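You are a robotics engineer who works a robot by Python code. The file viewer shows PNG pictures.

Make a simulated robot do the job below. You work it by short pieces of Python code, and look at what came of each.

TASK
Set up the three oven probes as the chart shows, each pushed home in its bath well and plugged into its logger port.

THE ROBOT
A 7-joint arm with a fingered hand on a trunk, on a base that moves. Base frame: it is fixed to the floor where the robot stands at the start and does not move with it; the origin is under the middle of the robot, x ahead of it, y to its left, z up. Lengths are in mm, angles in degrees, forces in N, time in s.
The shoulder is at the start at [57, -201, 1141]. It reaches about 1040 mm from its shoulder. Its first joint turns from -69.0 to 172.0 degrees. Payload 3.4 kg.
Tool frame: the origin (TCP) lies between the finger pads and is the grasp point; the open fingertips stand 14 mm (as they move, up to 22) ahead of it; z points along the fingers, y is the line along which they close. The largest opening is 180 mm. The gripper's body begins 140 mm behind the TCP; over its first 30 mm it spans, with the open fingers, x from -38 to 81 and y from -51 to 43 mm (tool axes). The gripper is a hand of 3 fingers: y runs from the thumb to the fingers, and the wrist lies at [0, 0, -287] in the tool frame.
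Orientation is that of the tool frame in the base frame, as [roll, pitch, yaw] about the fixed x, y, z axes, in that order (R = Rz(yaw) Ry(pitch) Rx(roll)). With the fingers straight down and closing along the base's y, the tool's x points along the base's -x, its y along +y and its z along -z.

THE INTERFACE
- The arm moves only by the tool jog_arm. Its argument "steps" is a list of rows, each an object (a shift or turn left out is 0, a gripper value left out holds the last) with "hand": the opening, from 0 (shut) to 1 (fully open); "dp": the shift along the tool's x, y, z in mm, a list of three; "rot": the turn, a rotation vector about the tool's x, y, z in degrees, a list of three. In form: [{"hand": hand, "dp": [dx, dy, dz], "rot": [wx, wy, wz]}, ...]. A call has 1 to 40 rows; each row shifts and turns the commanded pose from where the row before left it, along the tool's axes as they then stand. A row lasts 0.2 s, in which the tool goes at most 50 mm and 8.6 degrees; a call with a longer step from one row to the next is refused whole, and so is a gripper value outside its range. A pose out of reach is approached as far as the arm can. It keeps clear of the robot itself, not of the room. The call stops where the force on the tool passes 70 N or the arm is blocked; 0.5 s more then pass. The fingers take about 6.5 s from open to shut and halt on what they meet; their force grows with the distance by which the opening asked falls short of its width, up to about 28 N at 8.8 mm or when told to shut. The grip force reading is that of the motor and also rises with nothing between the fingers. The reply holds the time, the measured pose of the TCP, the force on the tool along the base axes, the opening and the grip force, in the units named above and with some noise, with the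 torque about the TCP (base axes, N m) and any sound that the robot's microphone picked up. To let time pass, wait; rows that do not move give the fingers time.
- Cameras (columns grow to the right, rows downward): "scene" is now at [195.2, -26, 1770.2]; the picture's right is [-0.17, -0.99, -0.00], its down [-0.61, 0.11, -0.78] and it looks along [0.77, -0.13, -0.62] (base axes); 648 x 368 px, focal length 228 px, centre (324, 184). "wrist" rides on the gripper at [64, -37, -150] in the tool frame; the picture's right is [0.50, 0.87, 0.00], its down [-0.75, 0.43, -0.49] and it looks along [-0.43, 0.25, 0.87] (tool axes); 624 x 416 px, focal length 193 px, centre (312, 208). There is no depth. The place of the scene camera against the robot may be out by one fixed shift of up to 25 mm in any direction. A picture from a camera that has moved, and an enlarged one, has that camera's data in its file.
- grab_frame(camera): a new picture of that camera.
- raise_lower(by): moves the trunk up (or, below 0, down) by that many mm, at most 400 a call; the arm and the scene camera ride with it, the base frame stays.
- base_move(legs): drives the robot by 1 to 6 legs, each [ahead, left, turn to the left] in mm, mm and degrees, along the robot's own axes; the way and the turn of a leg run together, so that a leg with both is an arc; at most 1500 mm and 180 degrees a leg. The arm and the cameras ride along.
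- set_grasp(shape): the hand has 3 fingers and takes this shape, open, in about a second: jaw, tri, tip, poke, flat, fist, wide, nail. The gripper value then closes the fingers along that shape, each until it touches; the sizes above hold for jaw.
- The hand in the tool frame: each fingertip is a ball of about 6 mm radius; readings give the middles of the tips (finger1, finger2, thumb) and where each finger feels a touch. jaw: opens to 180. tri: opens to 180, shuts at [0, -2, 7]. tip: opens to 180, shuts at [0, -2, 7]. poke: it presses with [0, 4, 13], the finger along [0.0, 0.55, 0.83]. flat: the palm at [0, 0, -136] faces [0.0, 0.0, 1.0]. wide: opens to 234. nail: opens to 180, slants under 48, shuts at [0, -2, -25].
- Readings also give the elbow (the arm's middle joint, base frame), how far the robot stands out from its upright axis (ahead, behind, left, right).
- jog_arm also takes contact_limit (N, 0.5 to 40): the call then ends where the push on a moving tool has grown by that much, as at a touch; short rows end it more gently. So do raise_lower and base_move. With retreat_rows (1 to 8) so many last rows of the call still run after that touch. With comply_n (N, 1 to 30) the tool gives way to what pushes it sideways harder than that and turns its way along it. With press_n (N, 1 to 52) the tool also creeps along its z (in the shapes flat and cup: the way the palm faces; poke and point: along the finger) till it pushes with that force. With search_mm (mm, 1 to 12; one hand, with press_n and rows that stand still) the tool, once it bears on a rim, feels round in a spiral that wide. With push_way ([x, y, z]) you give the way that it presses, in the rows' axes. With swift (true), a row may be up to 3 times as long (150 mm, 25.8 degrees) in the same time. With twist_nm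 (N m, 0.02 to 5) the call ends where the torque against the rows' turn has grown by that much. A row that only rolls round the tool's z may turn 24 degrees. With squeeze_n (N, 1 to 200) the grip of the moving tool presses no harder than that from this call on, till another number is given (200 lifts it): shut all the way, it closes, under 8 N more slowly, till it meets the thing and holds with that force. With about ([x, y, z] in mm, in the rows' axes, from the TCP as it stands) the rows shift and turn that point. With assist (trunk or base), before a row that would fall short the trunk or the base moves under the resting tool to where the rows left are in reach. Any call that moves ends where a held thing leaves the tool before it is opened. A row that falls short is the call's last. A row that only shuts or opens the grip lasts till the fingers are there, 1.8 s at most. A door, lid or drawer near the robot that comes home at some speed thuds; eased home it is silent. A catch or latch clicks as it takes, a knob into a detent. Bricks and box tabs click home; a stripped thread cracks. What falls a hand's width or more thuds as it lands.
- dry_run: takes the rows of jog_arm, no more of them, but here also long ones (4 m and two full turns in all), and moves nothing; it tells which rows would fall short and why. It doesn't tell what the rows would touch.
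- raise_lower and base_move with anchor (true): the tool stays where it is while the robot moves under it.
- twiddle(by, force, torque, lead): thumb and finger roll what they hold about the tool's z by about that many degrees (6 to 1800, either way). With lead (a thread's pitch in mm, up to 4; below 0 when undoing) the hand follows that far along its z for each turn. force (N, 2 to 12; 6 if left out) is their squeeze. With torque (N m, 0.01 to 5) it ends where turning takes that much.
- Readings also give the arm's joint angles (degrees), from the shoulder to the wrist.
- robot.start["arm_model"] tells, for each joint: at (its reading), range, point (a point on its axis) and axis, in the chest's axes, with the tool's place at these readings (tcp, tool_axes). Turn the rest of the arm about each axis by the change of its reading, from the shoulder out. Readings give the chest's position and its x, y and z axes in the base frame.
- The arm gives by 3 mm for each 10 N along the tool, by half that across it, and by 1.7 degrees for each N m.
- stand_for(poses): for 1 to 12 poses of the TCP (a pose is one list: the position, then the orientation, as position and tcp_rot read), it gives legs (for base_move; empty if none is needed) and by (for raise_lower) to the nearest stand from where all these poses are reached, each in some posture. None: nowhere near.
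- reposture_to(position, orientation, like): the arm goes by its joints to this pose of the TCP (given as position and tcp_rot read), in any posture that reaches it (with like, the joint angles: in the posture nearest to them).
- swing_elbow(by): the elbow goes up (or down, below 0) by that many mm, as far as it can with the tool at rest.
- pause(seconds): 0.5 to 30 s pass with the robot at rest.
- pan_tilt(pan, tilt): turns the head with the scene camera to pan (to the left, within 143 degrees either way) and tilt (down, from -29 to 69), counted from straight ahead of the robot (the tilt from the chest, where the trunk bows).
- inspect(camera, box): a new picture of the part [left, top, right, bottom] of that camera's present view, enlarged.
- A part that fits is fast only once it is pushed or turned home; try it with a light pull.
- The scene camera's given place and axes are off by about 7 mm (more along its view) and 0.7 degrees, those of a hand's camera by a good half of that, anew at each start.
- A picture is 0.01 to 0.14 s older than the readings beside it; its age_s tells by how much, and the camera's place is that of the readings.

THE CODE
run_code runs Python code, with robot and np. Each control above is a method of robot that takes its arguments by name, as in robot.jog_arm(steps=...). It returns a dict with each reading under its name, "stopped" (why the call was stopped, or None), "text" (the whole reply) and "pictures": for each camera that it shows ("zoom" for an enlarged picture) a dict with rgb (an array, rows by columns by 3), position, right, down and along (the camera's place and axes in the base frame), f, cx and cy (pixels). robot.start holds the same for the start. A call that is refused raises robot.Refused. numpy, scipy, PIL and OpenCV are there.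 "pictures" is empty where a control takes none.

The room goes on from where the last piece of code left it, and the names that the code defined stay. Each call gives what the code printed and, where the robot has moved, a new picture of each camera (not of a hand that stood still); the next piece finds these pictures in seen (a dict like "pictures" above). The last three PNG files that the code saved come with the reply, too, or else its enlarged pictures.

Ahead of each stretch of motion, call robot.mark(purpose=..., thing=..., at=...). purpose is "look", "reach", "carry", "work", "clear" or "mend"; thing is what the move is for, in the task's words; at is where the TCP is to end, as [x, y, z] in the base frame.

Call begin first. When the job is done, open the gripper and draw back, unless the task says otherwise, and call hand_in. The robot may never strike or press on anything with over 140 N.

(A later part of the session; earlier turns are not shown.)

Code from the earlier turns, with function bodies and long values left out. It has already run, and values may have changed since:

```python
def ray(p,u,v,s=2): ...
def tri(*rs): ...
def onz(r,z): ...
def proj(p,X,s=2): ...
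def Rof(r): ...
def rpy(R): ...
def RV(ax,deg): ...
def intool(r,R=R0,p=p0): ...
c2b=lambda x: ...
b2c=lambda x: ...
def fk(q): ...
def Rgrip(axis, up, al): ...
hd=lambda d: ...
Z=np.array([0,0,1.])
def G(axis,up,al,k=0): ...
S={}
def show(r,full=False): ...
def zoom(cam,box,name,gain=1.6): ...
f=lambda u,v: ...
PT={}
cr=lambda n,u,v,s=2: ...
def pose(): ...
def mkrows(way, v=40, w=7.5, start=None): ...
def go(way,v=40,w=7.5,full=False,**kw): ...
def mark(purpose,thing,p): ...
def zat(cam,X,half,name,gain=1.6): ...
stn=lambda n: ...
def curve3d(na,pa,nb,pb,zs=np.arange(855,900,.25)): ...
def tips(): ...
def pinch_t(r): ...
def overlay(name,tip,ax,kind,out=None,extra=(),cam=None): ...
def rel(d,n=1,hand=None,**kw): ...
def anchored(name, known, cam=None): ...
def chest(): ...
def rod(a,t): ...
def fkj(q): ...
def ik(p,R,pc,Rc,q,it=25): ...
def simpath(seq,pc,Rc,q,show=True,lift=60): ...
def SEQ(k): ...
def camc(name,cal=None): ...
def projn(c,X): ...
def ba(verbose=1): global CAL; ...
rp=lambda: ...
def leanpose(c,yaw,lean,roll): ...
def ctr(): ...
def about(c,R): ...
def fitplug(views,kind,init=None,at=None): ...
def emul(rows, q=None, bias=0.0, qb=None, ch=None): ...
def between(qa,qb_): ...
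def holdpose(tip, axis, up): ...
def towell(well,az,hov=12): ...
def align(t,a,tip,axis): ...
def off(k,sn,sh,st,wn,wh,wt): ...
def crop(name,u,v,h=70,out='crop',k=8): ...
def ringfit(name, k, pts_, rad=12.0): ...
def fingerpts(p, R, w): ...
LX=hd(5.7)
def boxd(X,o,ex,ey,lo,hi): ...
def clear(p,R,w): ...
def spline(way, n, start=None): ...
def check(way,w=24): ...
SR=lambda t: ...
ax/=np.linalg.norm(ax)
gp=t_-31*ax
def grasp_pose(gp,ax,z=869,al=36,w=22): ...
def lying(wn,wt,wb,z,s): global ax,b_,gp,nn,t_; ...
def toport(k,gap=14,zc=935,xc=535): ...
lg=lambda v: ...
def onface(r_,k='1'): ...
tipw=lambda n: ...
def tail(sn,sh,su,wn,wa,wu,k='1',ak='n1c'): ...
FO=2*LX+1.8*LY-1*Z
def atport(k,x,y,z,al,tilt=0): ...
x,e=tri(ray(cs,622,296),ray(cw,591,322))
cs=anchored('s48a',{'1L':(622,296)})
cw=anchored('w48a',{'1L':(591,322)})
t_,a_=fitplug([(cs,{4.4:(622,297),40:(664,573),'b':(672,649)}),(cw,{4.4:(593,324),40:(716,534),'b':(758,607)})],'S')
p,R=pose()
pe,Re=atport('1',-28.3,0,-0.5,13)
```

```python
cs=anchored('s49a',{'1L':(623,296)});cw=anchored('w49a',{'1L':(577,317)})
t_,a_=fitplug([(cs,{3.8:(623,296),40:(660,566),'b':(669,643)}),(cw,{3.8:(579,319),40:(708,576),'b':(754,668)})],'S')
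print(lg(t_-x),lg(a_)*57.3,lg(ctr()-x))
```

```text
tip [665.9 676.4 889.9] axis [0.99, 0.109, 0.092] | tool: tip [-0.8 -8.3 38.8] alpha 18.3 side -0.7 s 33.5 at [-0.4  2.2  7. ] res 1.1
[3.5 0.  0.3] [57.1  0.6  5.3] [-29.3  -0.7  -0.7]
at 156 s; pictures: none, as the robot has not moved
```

```python
p1,Re=atport('1',-28,0.2,2,13);p2,_=atport('1',-14,0.2,2,13)
mark('work','white plug into logger port 1',p2)
r=go([(p1,Re,None,2),(p2,Re,None,7)],contact_limit=14,full=True)
print(lg(ctr()-PT['1']-FO),lg(b2c(r['contact_force'])))
zat('scene',PT['1']-8*LX,20,'s50a')
zat('wrist',PT['1']-20*LX,50,'w50a')
```

```text
clock: 158.5
position: [892.8, -250.3, 895.1]
tcp_rot: [-103.0, -0.1, -146.1]
contact_force: [-5.6, 6.2, -1.7]
torque: [0.06, 0.07, 0.0]
grip_width: 6.2
grip_force: 10.3
shape: jaw
fingertips: [[9.0, 5.4, 7.8], [-8.8, 6.3, 7.3], [0.1, -7.7, 5.9]]
touch: [[6.4, 4.7, 6.6], [-4.6, 4.1, 7.0], [0.0, -3.1, 7.2]]
joint angles: [-38.5, 27.8, 55.4, 126.7, -135.0, 28.1, 7.7]
elbow: [492.6, 240.8, 897.7]
joints allow a turn about the tool's z of: [280.0, -220.0]
trunk travel left (down, up): [-249.0, 294.0]
robot x, y, heading: [853.3, 484.5, -34.0]
stands out: [459.0, 283.0, 269.0, 619.0]
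chest position: [884.6, 457.1, 1142.1]
chest axes: [[0.8245, -0.5518, -0.1254], [0.5567, 0.8307, 0.0047], [0.1016, -0.0737, 0.9921]]
head pan, tilt: [-13.9, 54.9]
heard: snap
[-17.8  -0.6   3.9] [-8.3 -1.2 -1.7]
at 158 s; pictures: scene, wrist, s50a.png, w50a.png
```

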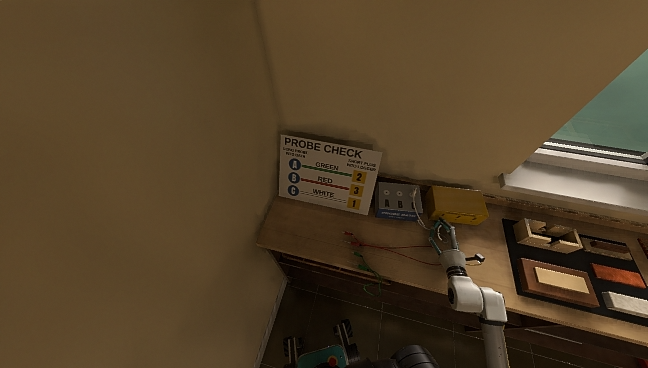

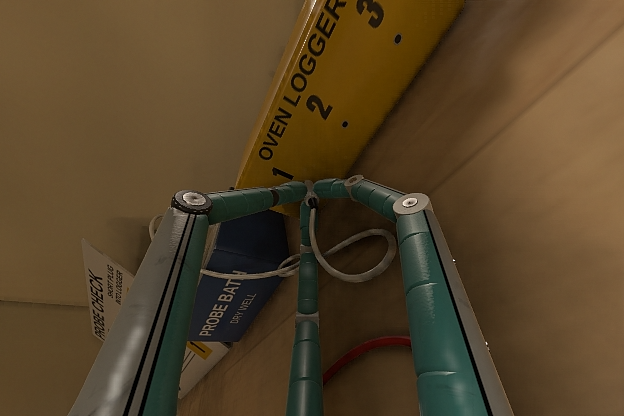

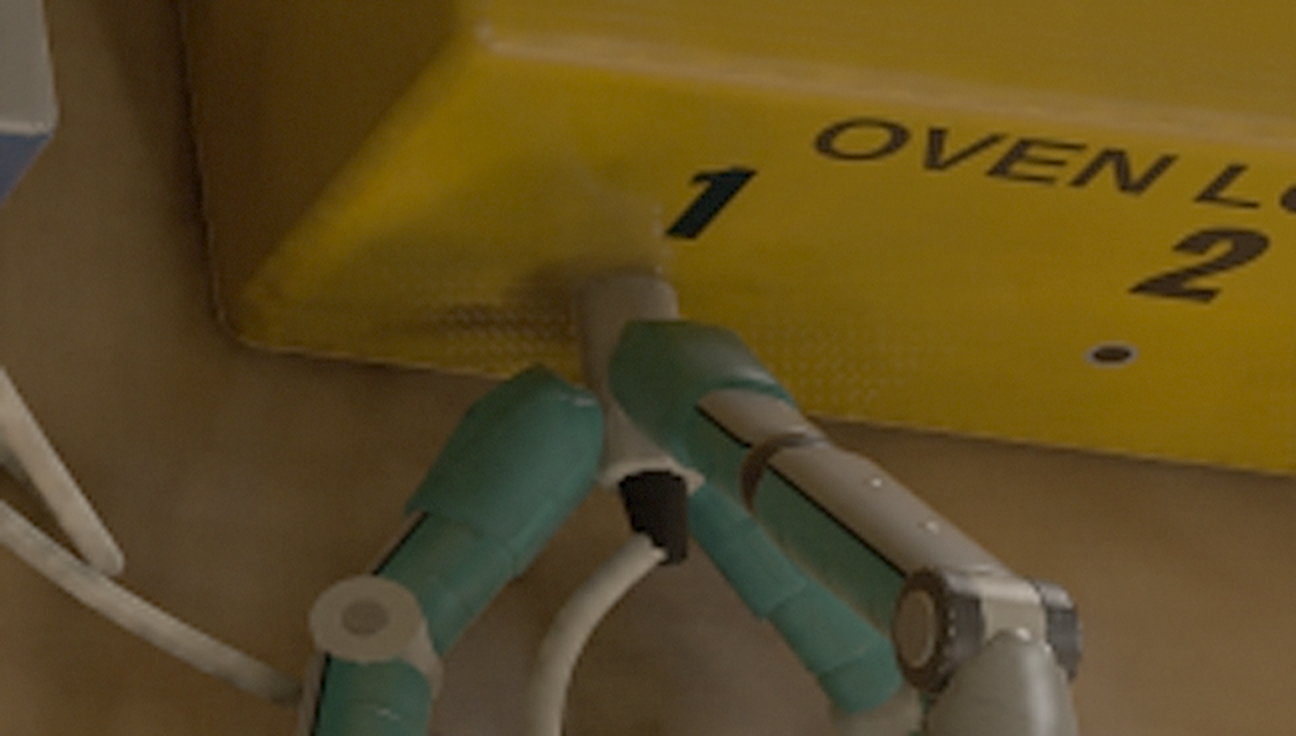

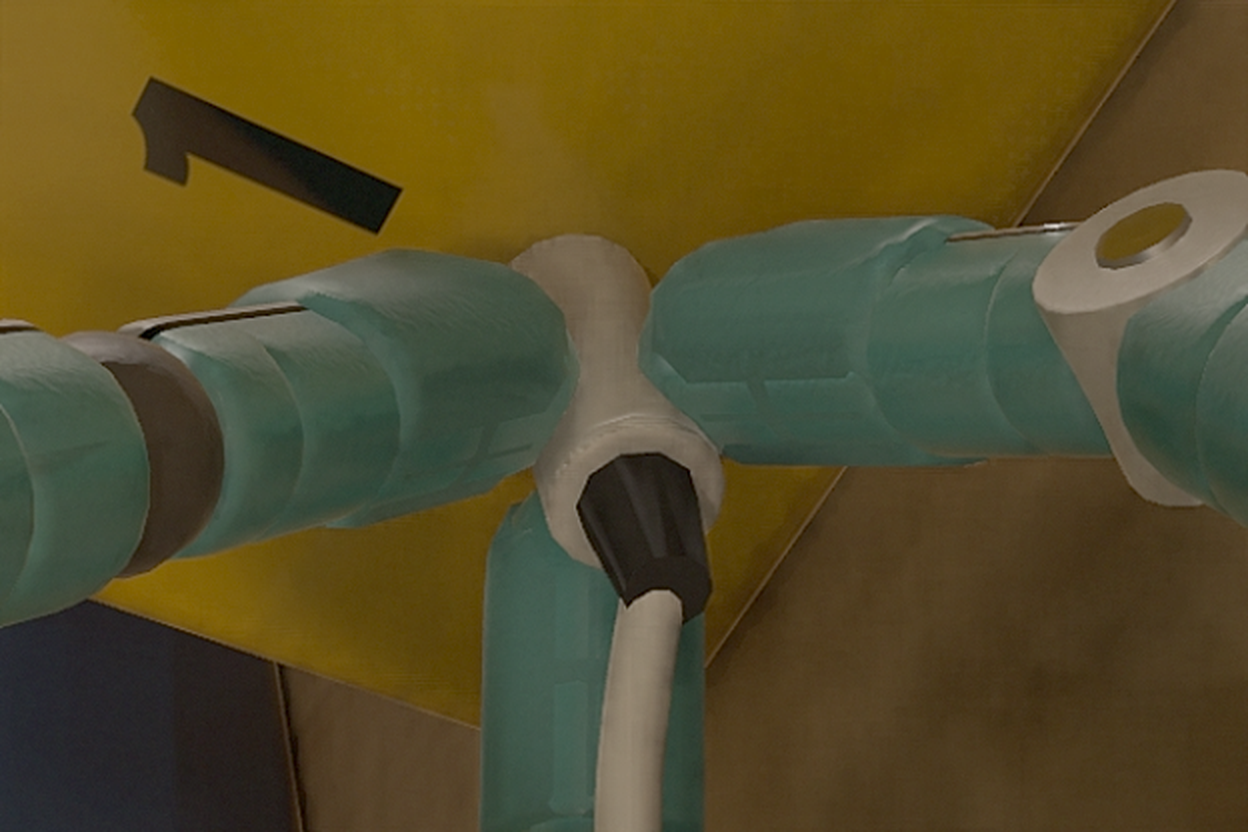

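```python
mark('work','white plug (light pull)',pose()[0]-3*LX)
r=rel(-7*LX-1*Z,3,still=2)
print(lg(ctr()-PT['1']-FO),lg(b2c(r['contact_force'])),r.get('heard'))
zat('scene',PT['1']-8*LX,20,'s51a')
zat('scene',[520,860,865],110,'s51b')
```

```text
t 159.5 stop None | pos(c) [636.5 674.4 892.7] F(c) [ 3.7 -0.6 -0.3] w 5.8 gf 10.1 q [ -39.   27.   55.  127. -135.   28.    7.]
[-18.9   0.9   1.5] [ 3.6 -0.9 -0.3] None
at 160 s; pictures: scene, wrist, s51a.png, s51b.png
```

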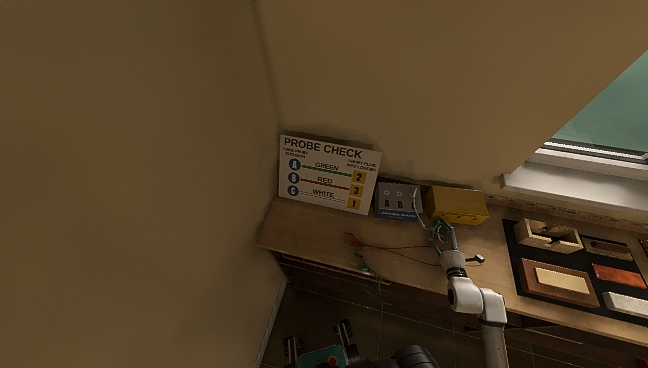

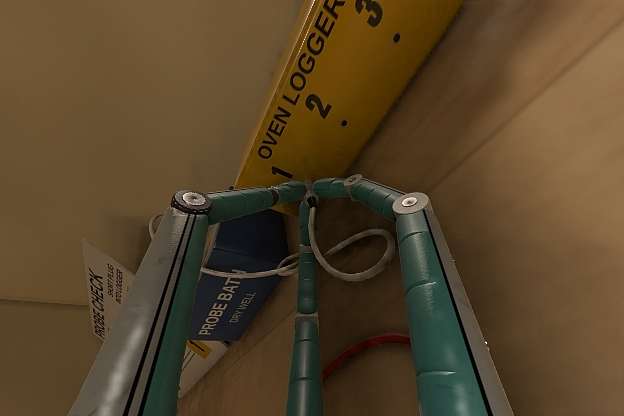

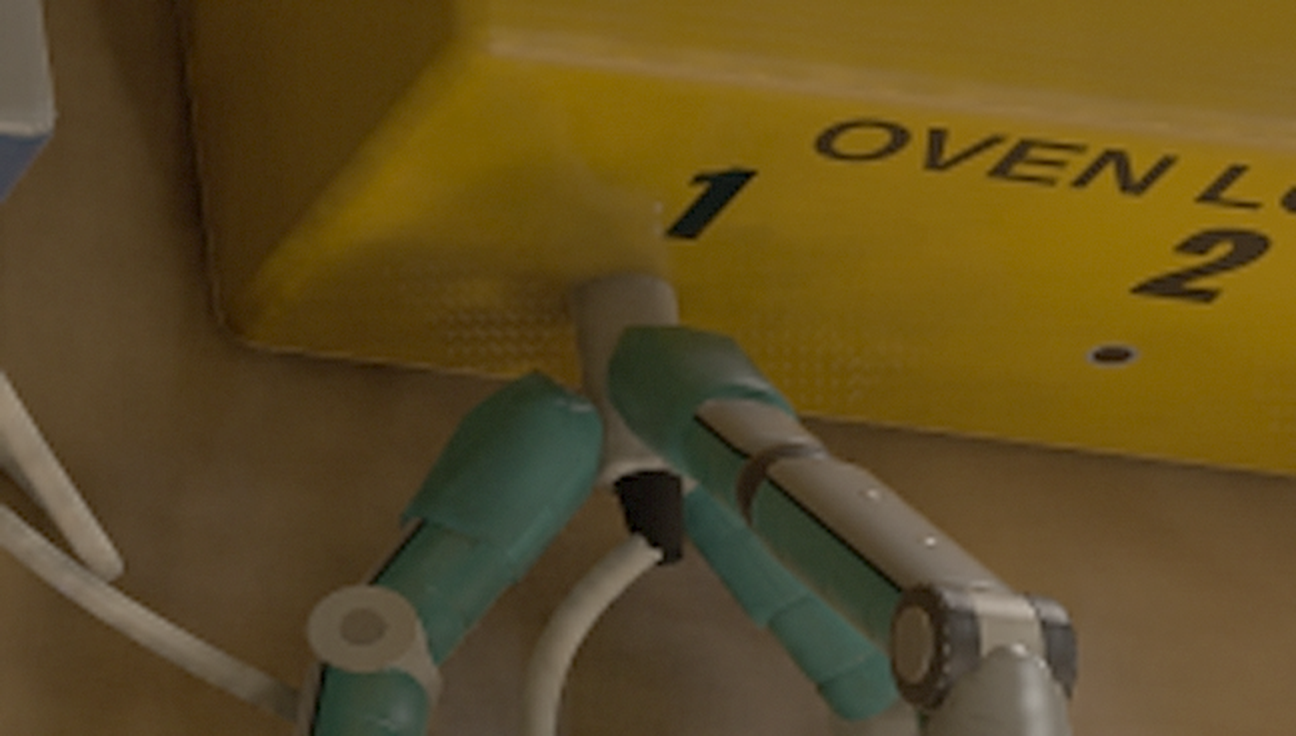

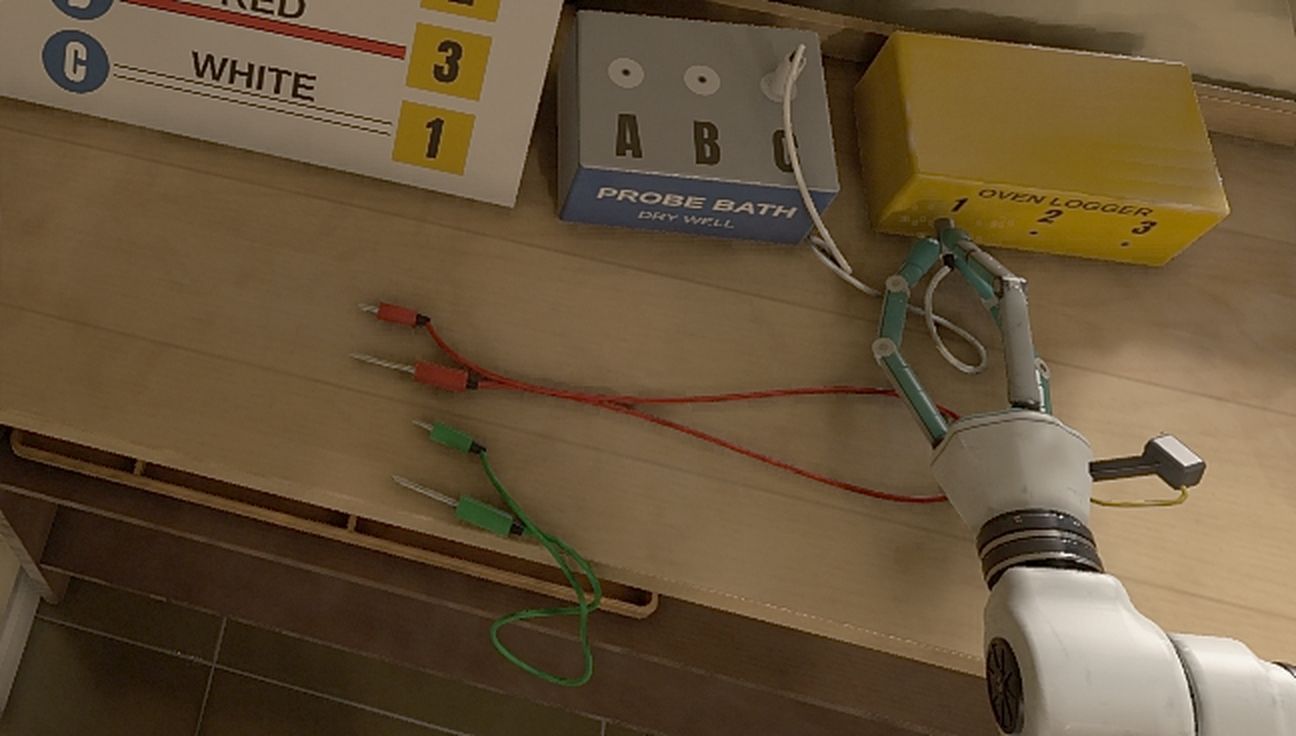

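```python
zat('scene',[475,990,867],36,'s52a')
zat('scene',[410,955,867],30,'s52b')
zat('scene',[660,810,950],45,'s52c')
```

```text
at 160 s; pictures: s52a.png, s52b.png, s52c.png
```

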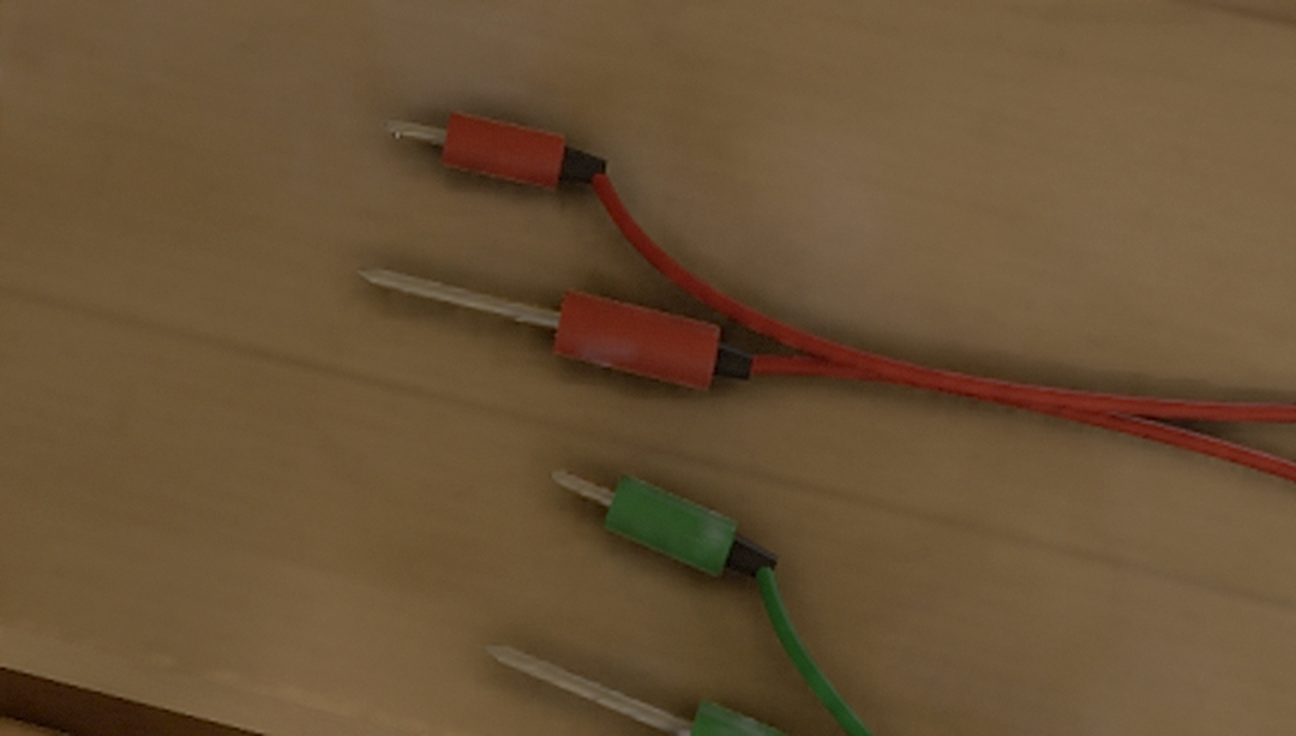

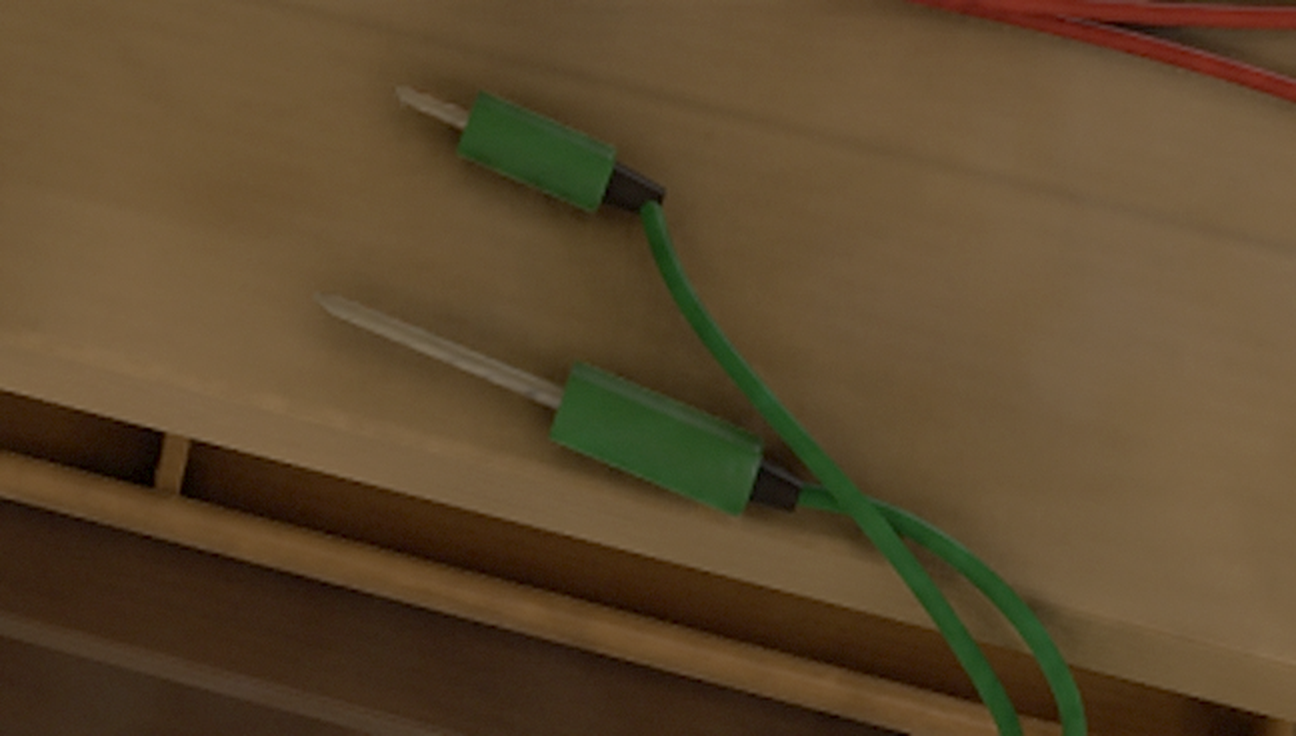

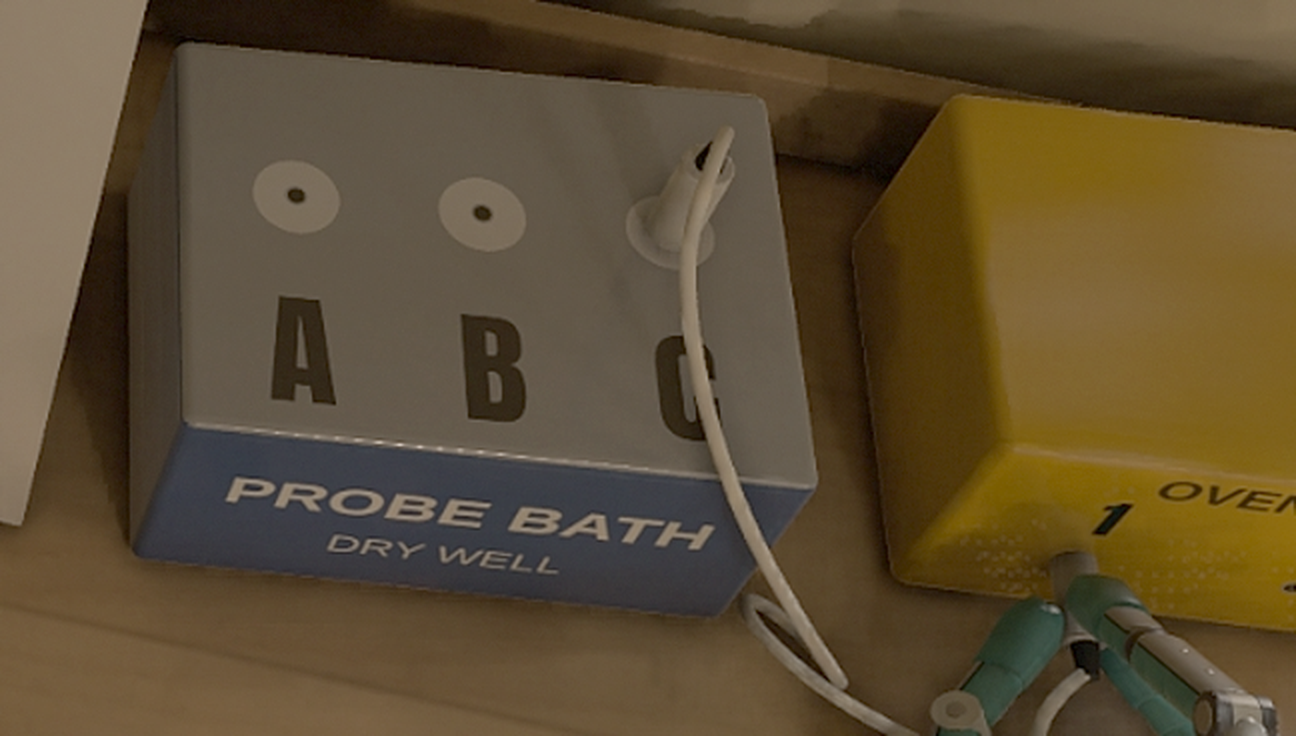

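```python
lying('s52a',(358,272),(750,364),867.5,65)
print([onz(cr('s52a',*u),864).round(0) for u in [(600,180),(630,230),(680,278),(720,302),(780,330),(900,372)]])
p,R=pose()
tg,Rg=grasp_pose(gp,ax,871.5,35,20)
w0=[(p+1.5*LX,R,26,1)]
way=w0+spline([(p-20*LX+40*Z,G(hd(10),Z,20,0),26),([560,760,965],G(hd(40),Z,32,0),22),([495,920,925],G(hd(76),Z,35,0),20),(tg+[0,-3,16],Rg,20)],None,(p+1.5*LX,R))
check(way)
rows=mkrows(way,v=49,w=8.55)
for i in range(2,len(rows)+1,2): print(i,emul(rows[:i]))
```

```text
tip [ 480.9 1055.5  867.5] boot [480.8 968.7 867.5] len 86.9 heading 89.9
[[-324.7  164.6  886.6]
 [-306.5  161.4  886.4]
 [-315.1  165.3  898.9]]
[array([ 516., 1007.,  864.]), array([506., 999., 864.]), array([498., 986., 864.]), array([494., 977., 864.]), array([491., 963., 864.]), array([488., 937., 864.])]
18 rows {'chart': 92.4, 'bath': 47.5, 'logger': 3.4, 'top': 10.3} (array([-51.,  74.,  44., 122., -57.,  46., -64.]), 104, array([ 246.,  471., 1077.]), np.float64(0.0)) every row is in reach
2 (array([ -44.,   32.,   61.,  129., -128.,   33.,    8.]), 104, array([ 19., 522., 929.]), np.float64(0.0))
4 (array([ -57.,   37.,   71.,  127., -104.,   32.,   -5.]), 104, array([  15.,  482., 1007.]), np.float64(0.0))
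6 (array([-62.,  41.,  75., 126., -85.,  39., -22.]), 104, array([  27.,  470., 1034.]), np.float64(0.0))
8 (array([-62.,  45.,  76., 126., -76.,  47., -31.]), 104, array([  53.,  462., 1041.]), np.float64(0.0))
10 (array([-60.,  47.,  72., 127., -72.,  50., -38.]), 104, array([  72.,  460., 1038.]), np.float64(0.0))
12 (array([-58.,  51.,  68., 127., -69.,  51., -44.]), 104, array([ 100.,  458., 1038.]), np.float64(0.0))
14 (array([-56.,  57.,  61., 126., -66.,  51., -50.]), 104, array([ 139.,  457., 1044.]), np.float64(0.0))
16 (array([-54.,  65.,  54., 124., -63.,  50., -56.]), 104, array([ 188.,  460., 1055.]), np.float64(0.0))
18 (array([-51.,  74.,  44., 122., -57.,  46., -64.]), 104, array([ 246.,  471., 1077.]), np.float64(0.0))
at 160 s; pictures: scene, wrist
```

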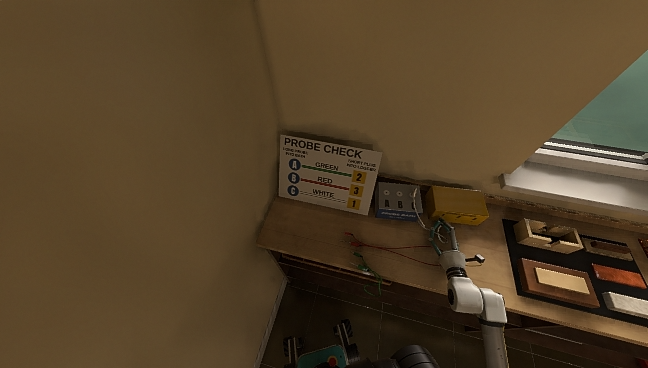

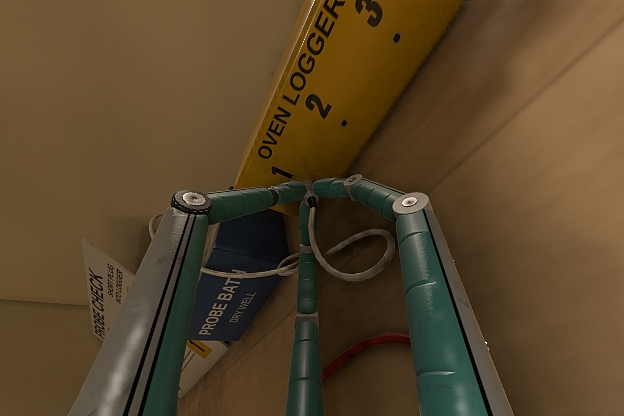

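```python
tg,Rg=grasp_pose(gp-[1.5,1,0],ax,871.5,35,20)
w0=[(p+1.5*LX,R,27,3)]
w1=spline([(p-14*LX+40*Z,G(hd(8),Z,19,0),27),([550,745,965],G(hd(38),Z,32,0),22),([492,920,925],G(hd(76),Z,35,0),20),(tg+[0,-3,17],Rg,20)],None,(p+1.5*LX,R))
mark('clear','white plug',w1[2][0])
r=go(w0+w1[:3],v=49,w=8.55,squeeze_n=200);print(r.get('heard'))
if r['stopped'] is None and np.linalg.norm(r['contact_force'])<3:
    mark('reach','red probe',w1[-1][0])
    r=go(spline([([550,745,965],G(hd(38),Z,32,0),20),([492,920,925],G(hd(76),Z,35,0),20),(tg+[0,-3,17],Rg,20)],None),v=49,w=8.55)
    print(r.get('heard'),b2c(S['elbow']))
    zat('wrist',gp,90,'w53a');zat('scene',[620,760,900],70,'s53a')
```

```text
t 162.0 stop None | pos(c) [602.6 680.5 945.3] F(c) [ 0.3 -0.1 -0.1] w 21.7 gf 0.1 q [ -52.   35.   70.  128. -108.   37.   -4.]
None
t 165.5 stop None | pos(c) [480.  986.6 900.8] F(c) [-0.4  0.2  0.2] w 20.5 gf 0.1 q [-30.  69.  30. 120. -66.  54. -57.]
None [ 245.9  487.2 1024.2]
at 165 s; pictures: scene, wrist, w53a.png, s53a.png
```

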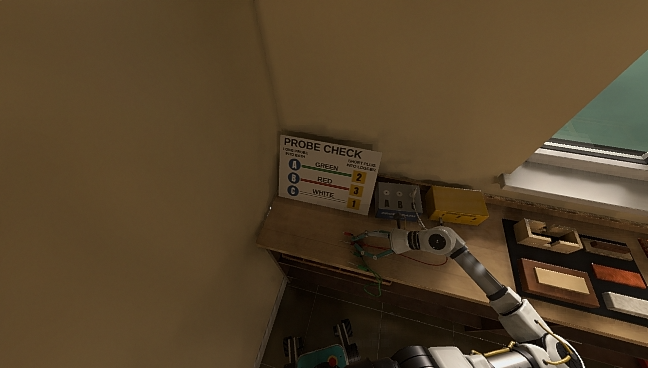

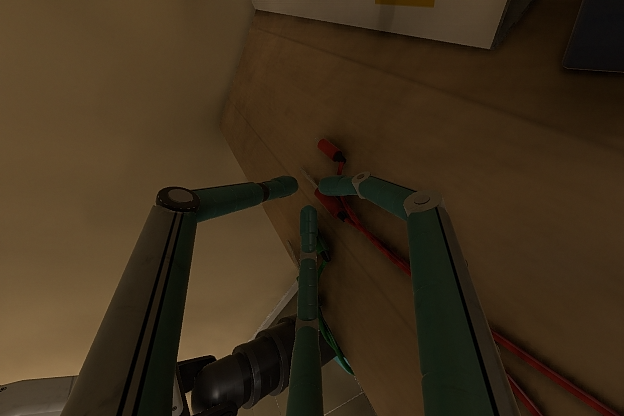

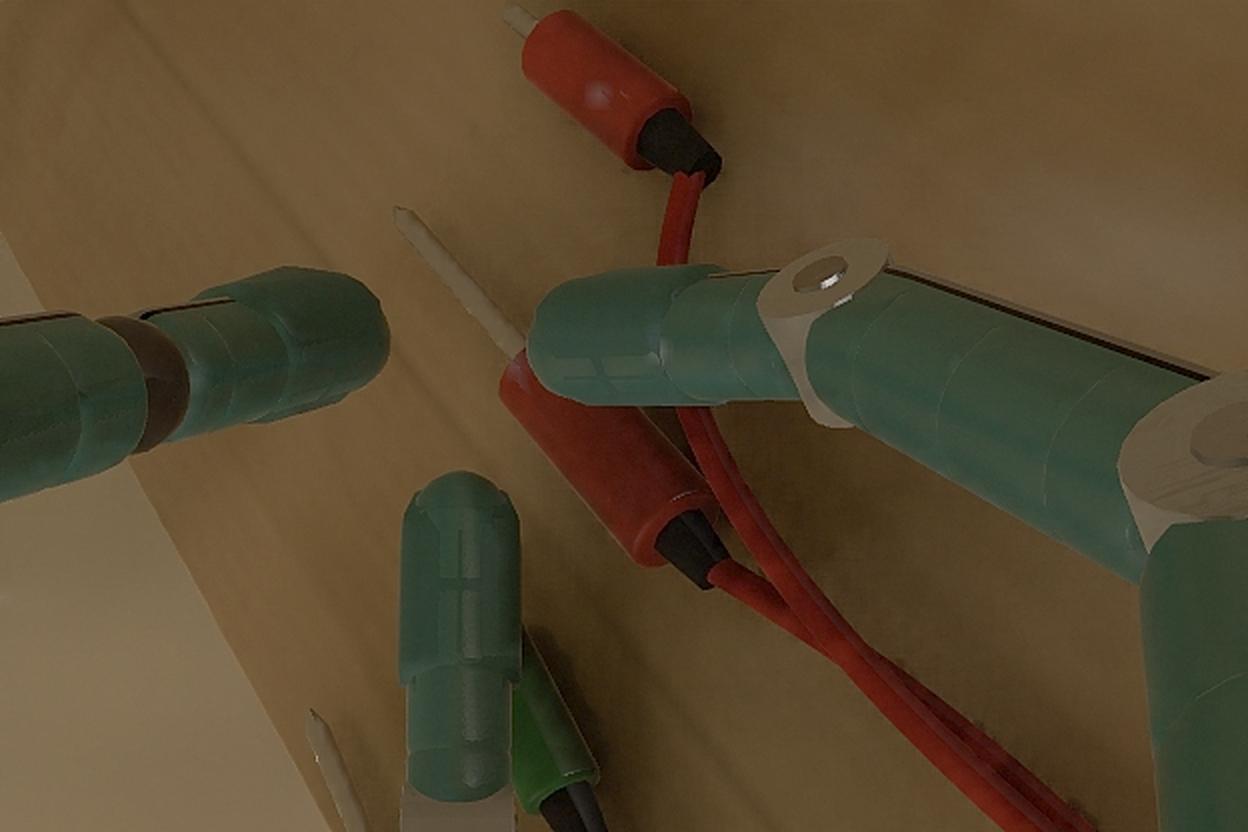

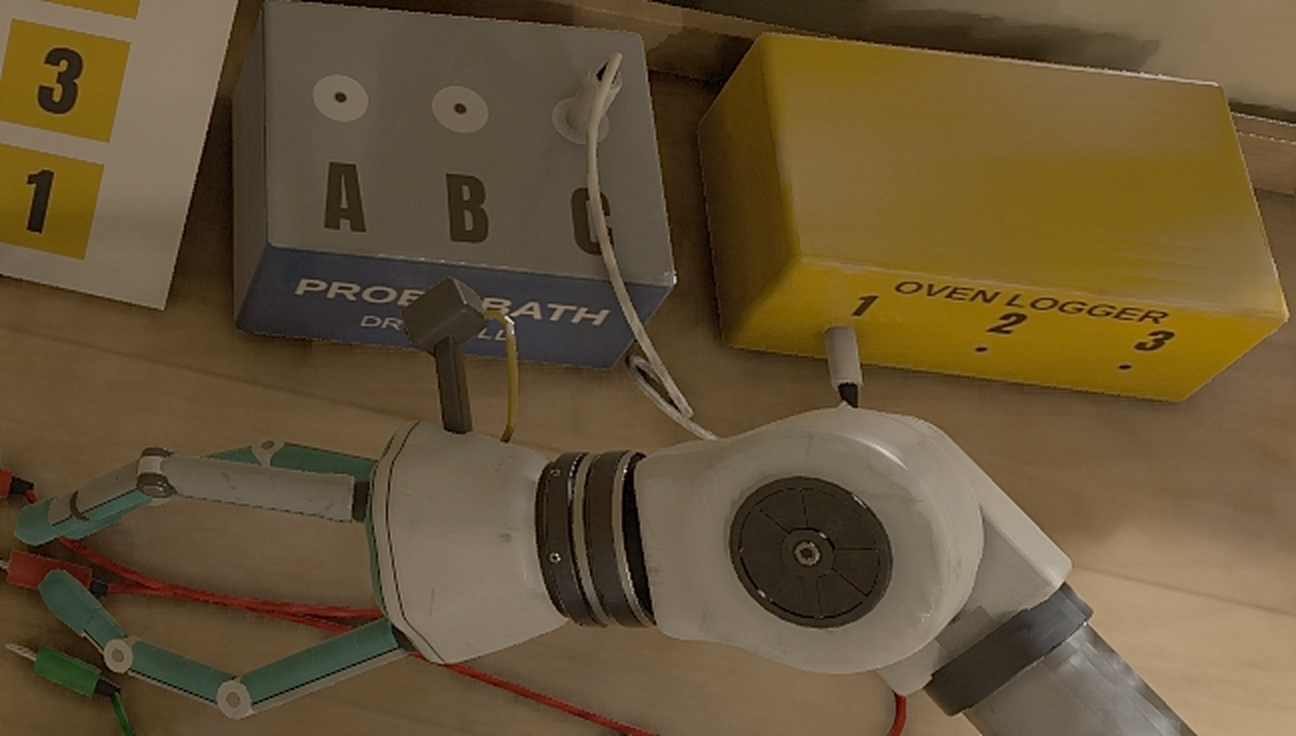

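```python
zat('scene',[475,990,867],36,'s53b')
lying('w53a',(396,205),(717,572),867.5,65)
print(onz(cr('w53a',507,7),866.8),onz(cr('w53a',705,168),866.8),onz(cr('w53a',311,708),867.5))
```

```text
tip [ 476.8 1052.5  867.5] boot [475.7 965.  867.5] len 87.4 heading 89.3
[[  0.2  18.7 889.3]
 [  2.1  -9.5 891.2]
 [ 14.7   4.4 909.2]]
[ 512.3 1052.7  866.8] [ 512.8 1002.9  866.8] [ 403.3 1010.1  867.5]
at 165 s; pictures: s53b.png
```

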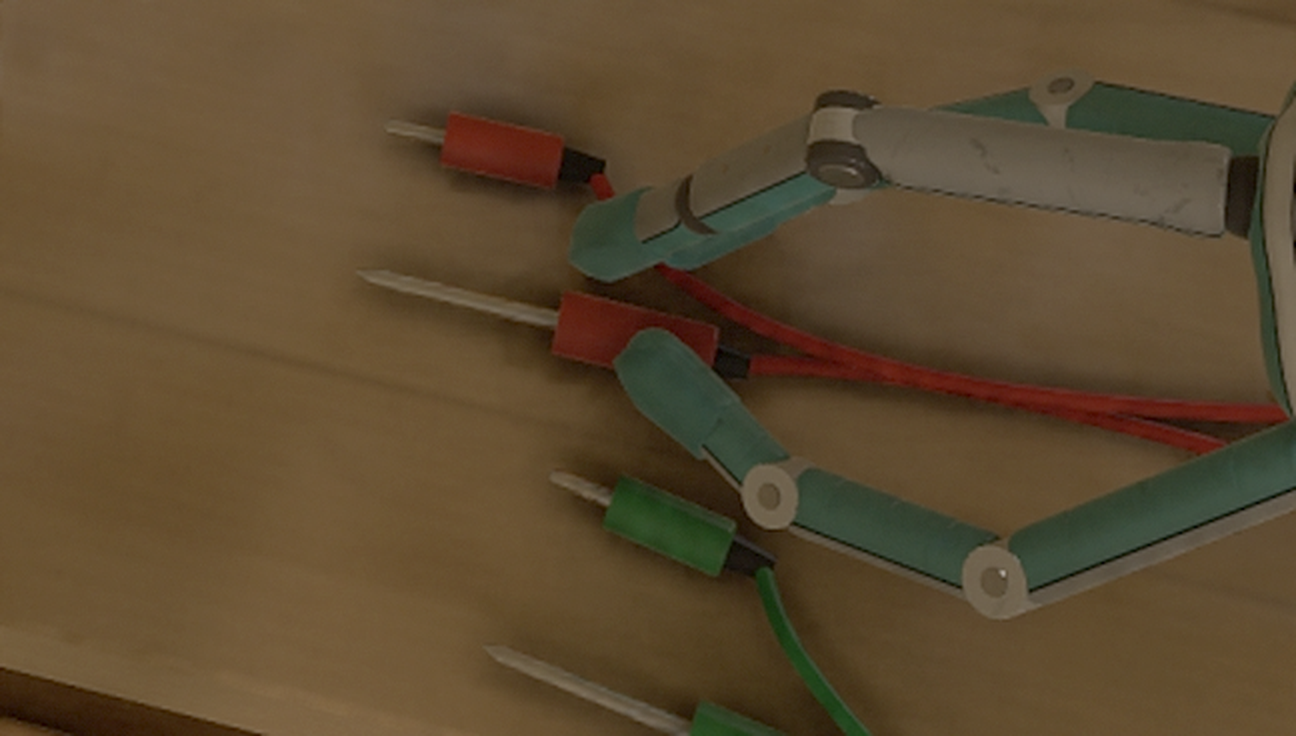

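```python
tg,Rg=grasp_pose(gp,ax,871,35,20)
mark('reach','red probe',tg)
r=go([(tg+[0,0,4],Rg,20,2),(tg,Rg,20,2),(tg,Rg,0,1)],squeeze_n=1.5)
print(rp(),S['touch'])
zat('wrist',gp,70,'w54a')
```

```text
t 168.0 stop None | pos(c) [476.5 986.8 879.8] F(c) [-0.3  0.1  1.4] w 3.1 gf 1.0 q [-30.  67.  28. 120. -67.  53. -59.]
[[  1.8  11.8 870.8]
 [  2.9 -10.8 872.2]
 [  7.5   0.6 878.8]] [[5.5, 6.8, 8.4], [-6.2, 6.8, 8.4], [-0.3, 1.0, 9.9]]
at 168 s; pictures: scene, wrist, w54a.png
```

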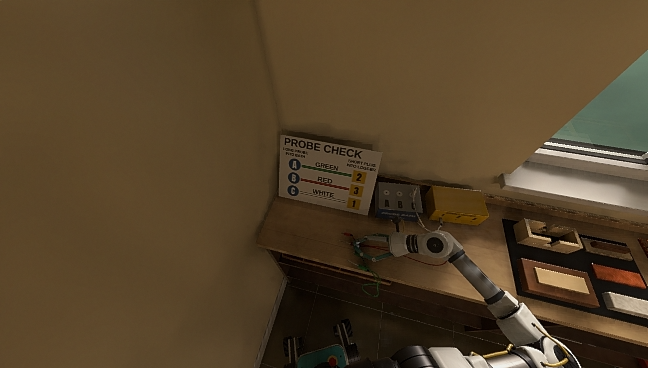

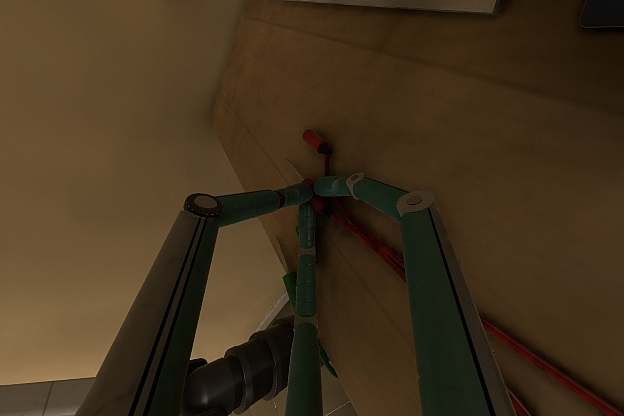

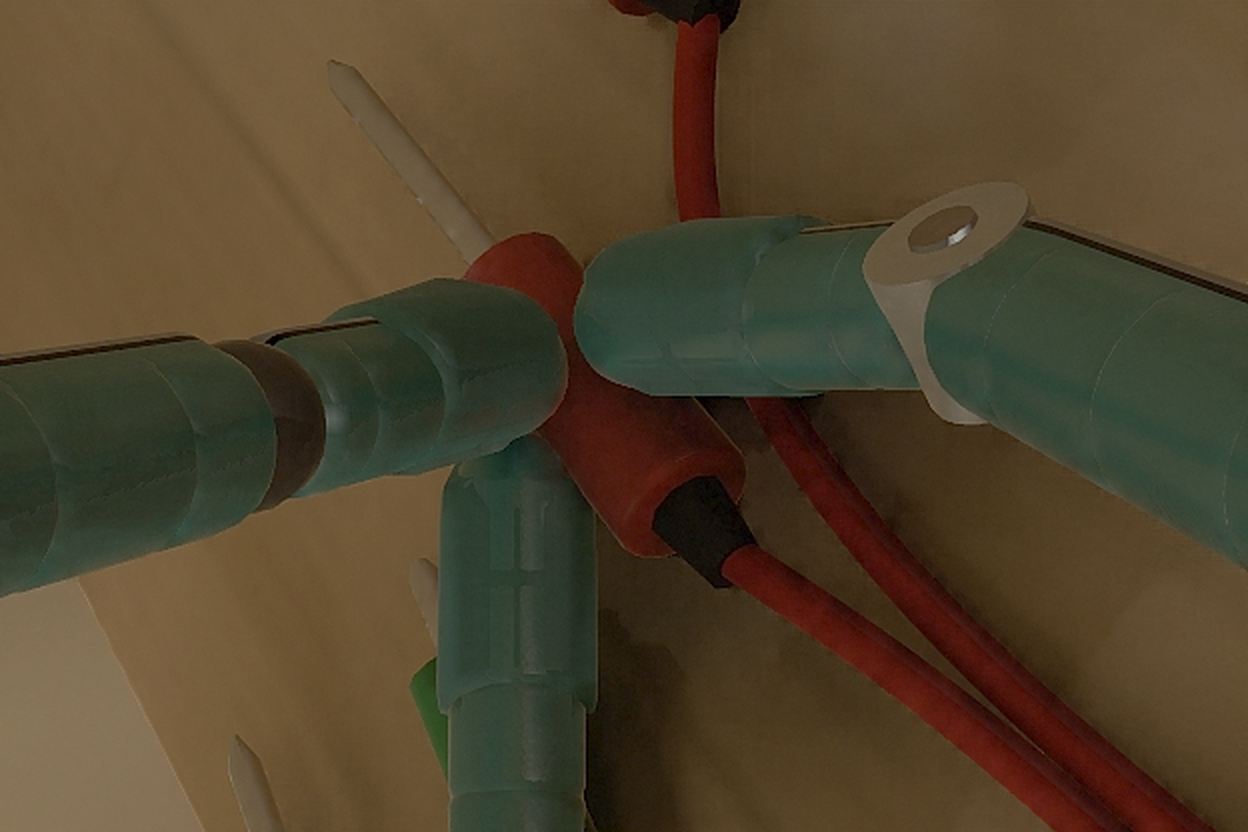

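```python
p,R=pose();c0=ctr()
R2=RV(Z,-15)@R;c2=c0+[-0.5,47,0]
p2=about(c2,R2)
mark('carry','red probe (clear of the other lead)',p2)
r=go([(about(c0+[0,16,0],RV(Z,-3)@R),RV(Z,-3)@R,None,2),(p2,R2,None,3),(p2,R2,None,1),(p2,R2,20,1)])
zat('wrist',c2-10*Z,80,'w55a');zat('scene',[475,1020,867],36,'s55a')
```

```text
t 170.4 stop None | pos(c) [ 473.6 1032.7  879.4] F(c) [ 0.9 -0.9  0. ] w 21.1 gf 0.1 q [-34.  74.  28. 131. -89.  35. -25.]
at 171 s; pictures: scene, wrist, w55a.png, s55a.png
```

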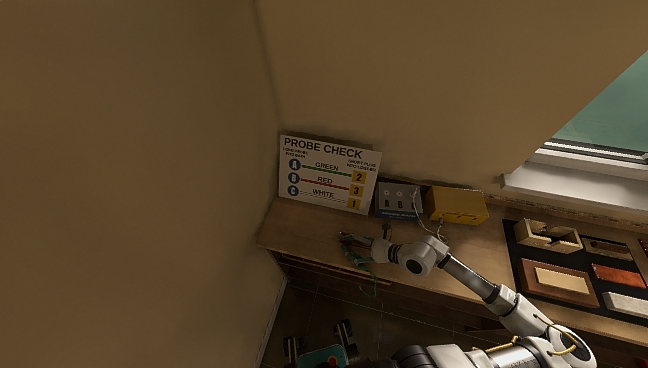

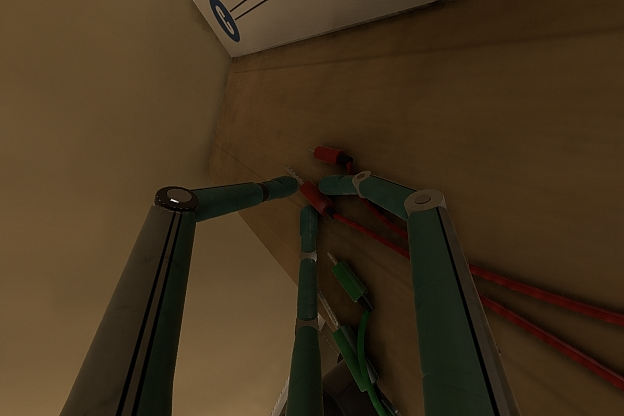

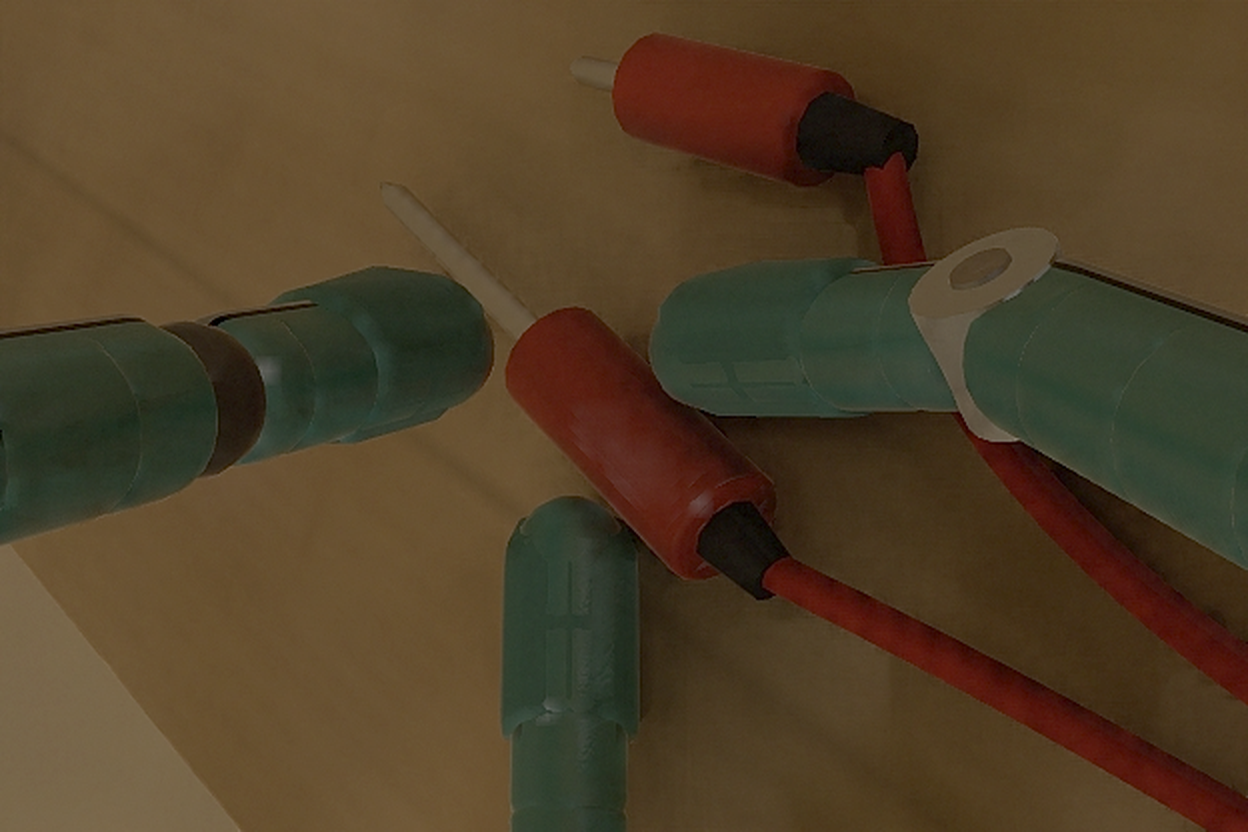

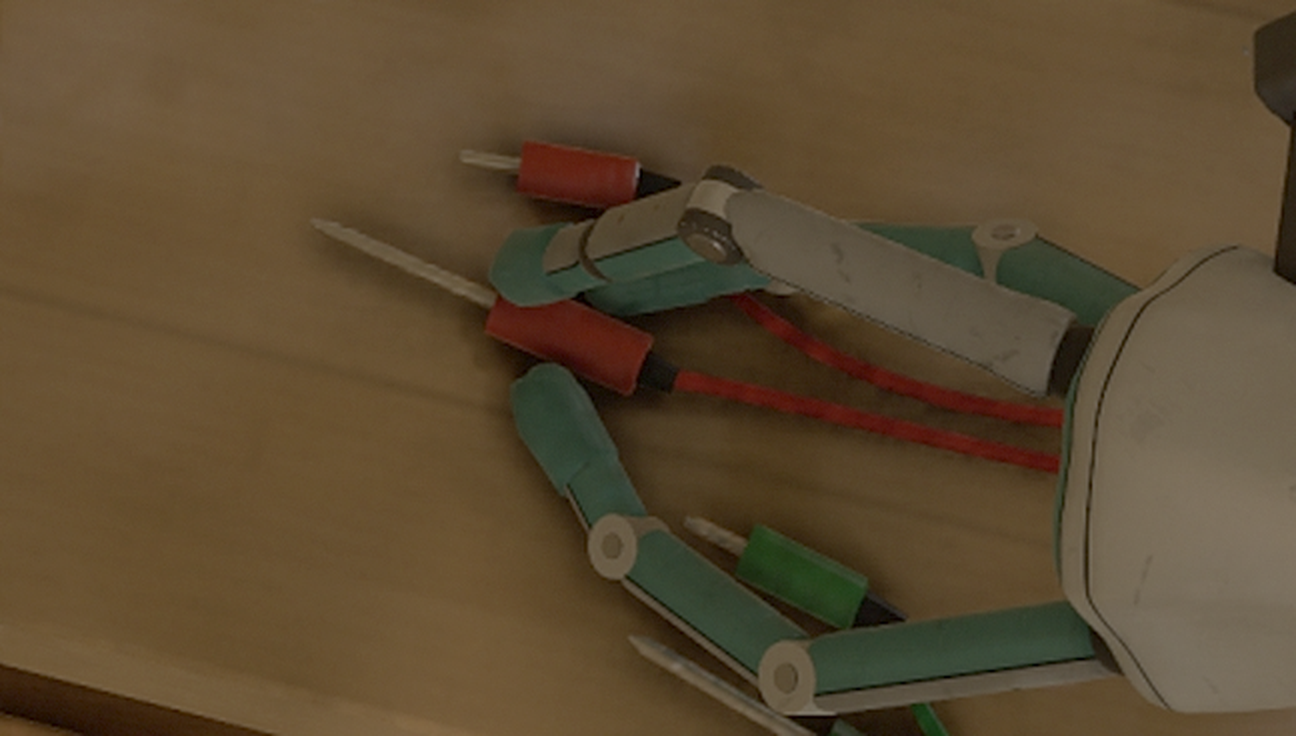

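```python
lying('w55a',(383,182),(775,577),867.5,65)
print(gp,onz(cr('w55a',572,67),866.8),onz(cr('w55a',902,146),866.8),onz(cr('w55a',900,255),863),onz(cr('w55a',1000,455),863))
tg,Rg=grasp_pose(gp,ax,868,35,20)
print(fingerpts(tg-2*Z,Rg,20)[:2,[0,7]])
```

```text
tip [ 487.2 1096.4  867.5] boot [ 470.2 1010.1  867.5] len 87.9 heading 78.9
[[  0.   13.7 867.3]
 [  2.5 -15.2 869.1]
 [ 15.8  -0.3 888.6]]
[ 474.5 1031.9  867.5] [ 509.9 1067.5  866.8] [ 513.7 1016.7  866.8] [ 504.  1014.7  863. ] [490.7 995.2 863. ]
[[[ 488.1 1029.3  866. ]
  [ 500.4  997.4  873.5]]

 [[ 460.9 1034.6  866. ]
  [ 437.5 1009.7  873.5]]]
at 171 s; pictures: none, as the robot has not moved
```

```python
def pick(tg,Rg,sq,first=True):
    w=[(tg+[0,0,.7],Rg,20,2)] if first else []
    r=go(w+[(tg-4*Z,Rg,20),(tg-9*Z,Rg,20),(tg-12*Z,Rg,0),(tg-12*Z,Rg,0)],squeeze_n=sq)
    print(rp(),S['fingertips'],S['touch']);return r
tg,Rg=grasp_pose(gp,hd(78),868,34,20)
mark('reach','red probe',tg-2*Z)
r=pick(tg,Rg,2)
zat('wrist',gp,80,'w56a')
```

```text
t 172.7 stop None | pos(c) [ 474.5 1030.   872.3] F(c) [-0.6 -2.3  9.6] w 13.8 gf 1.7 q [-32.  72.  24. 128. -81.  35. -37.]
[[  1.5  12.8 867.3]
 [  2.1 -10.2 868. ]
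 [ 10.3   0.5 878.8]] [[12.3, 2.2, 5.8], [-10.7, 1.4, 5.6], [-0.1, -12.2, 6.6]] [[15.2, 7.3, 6.2], [-14.2, 6.3, 6.8], [0.6, -7.6, 9.4]]
at 173 s; pictures: scene, wrist, w56a.png
```

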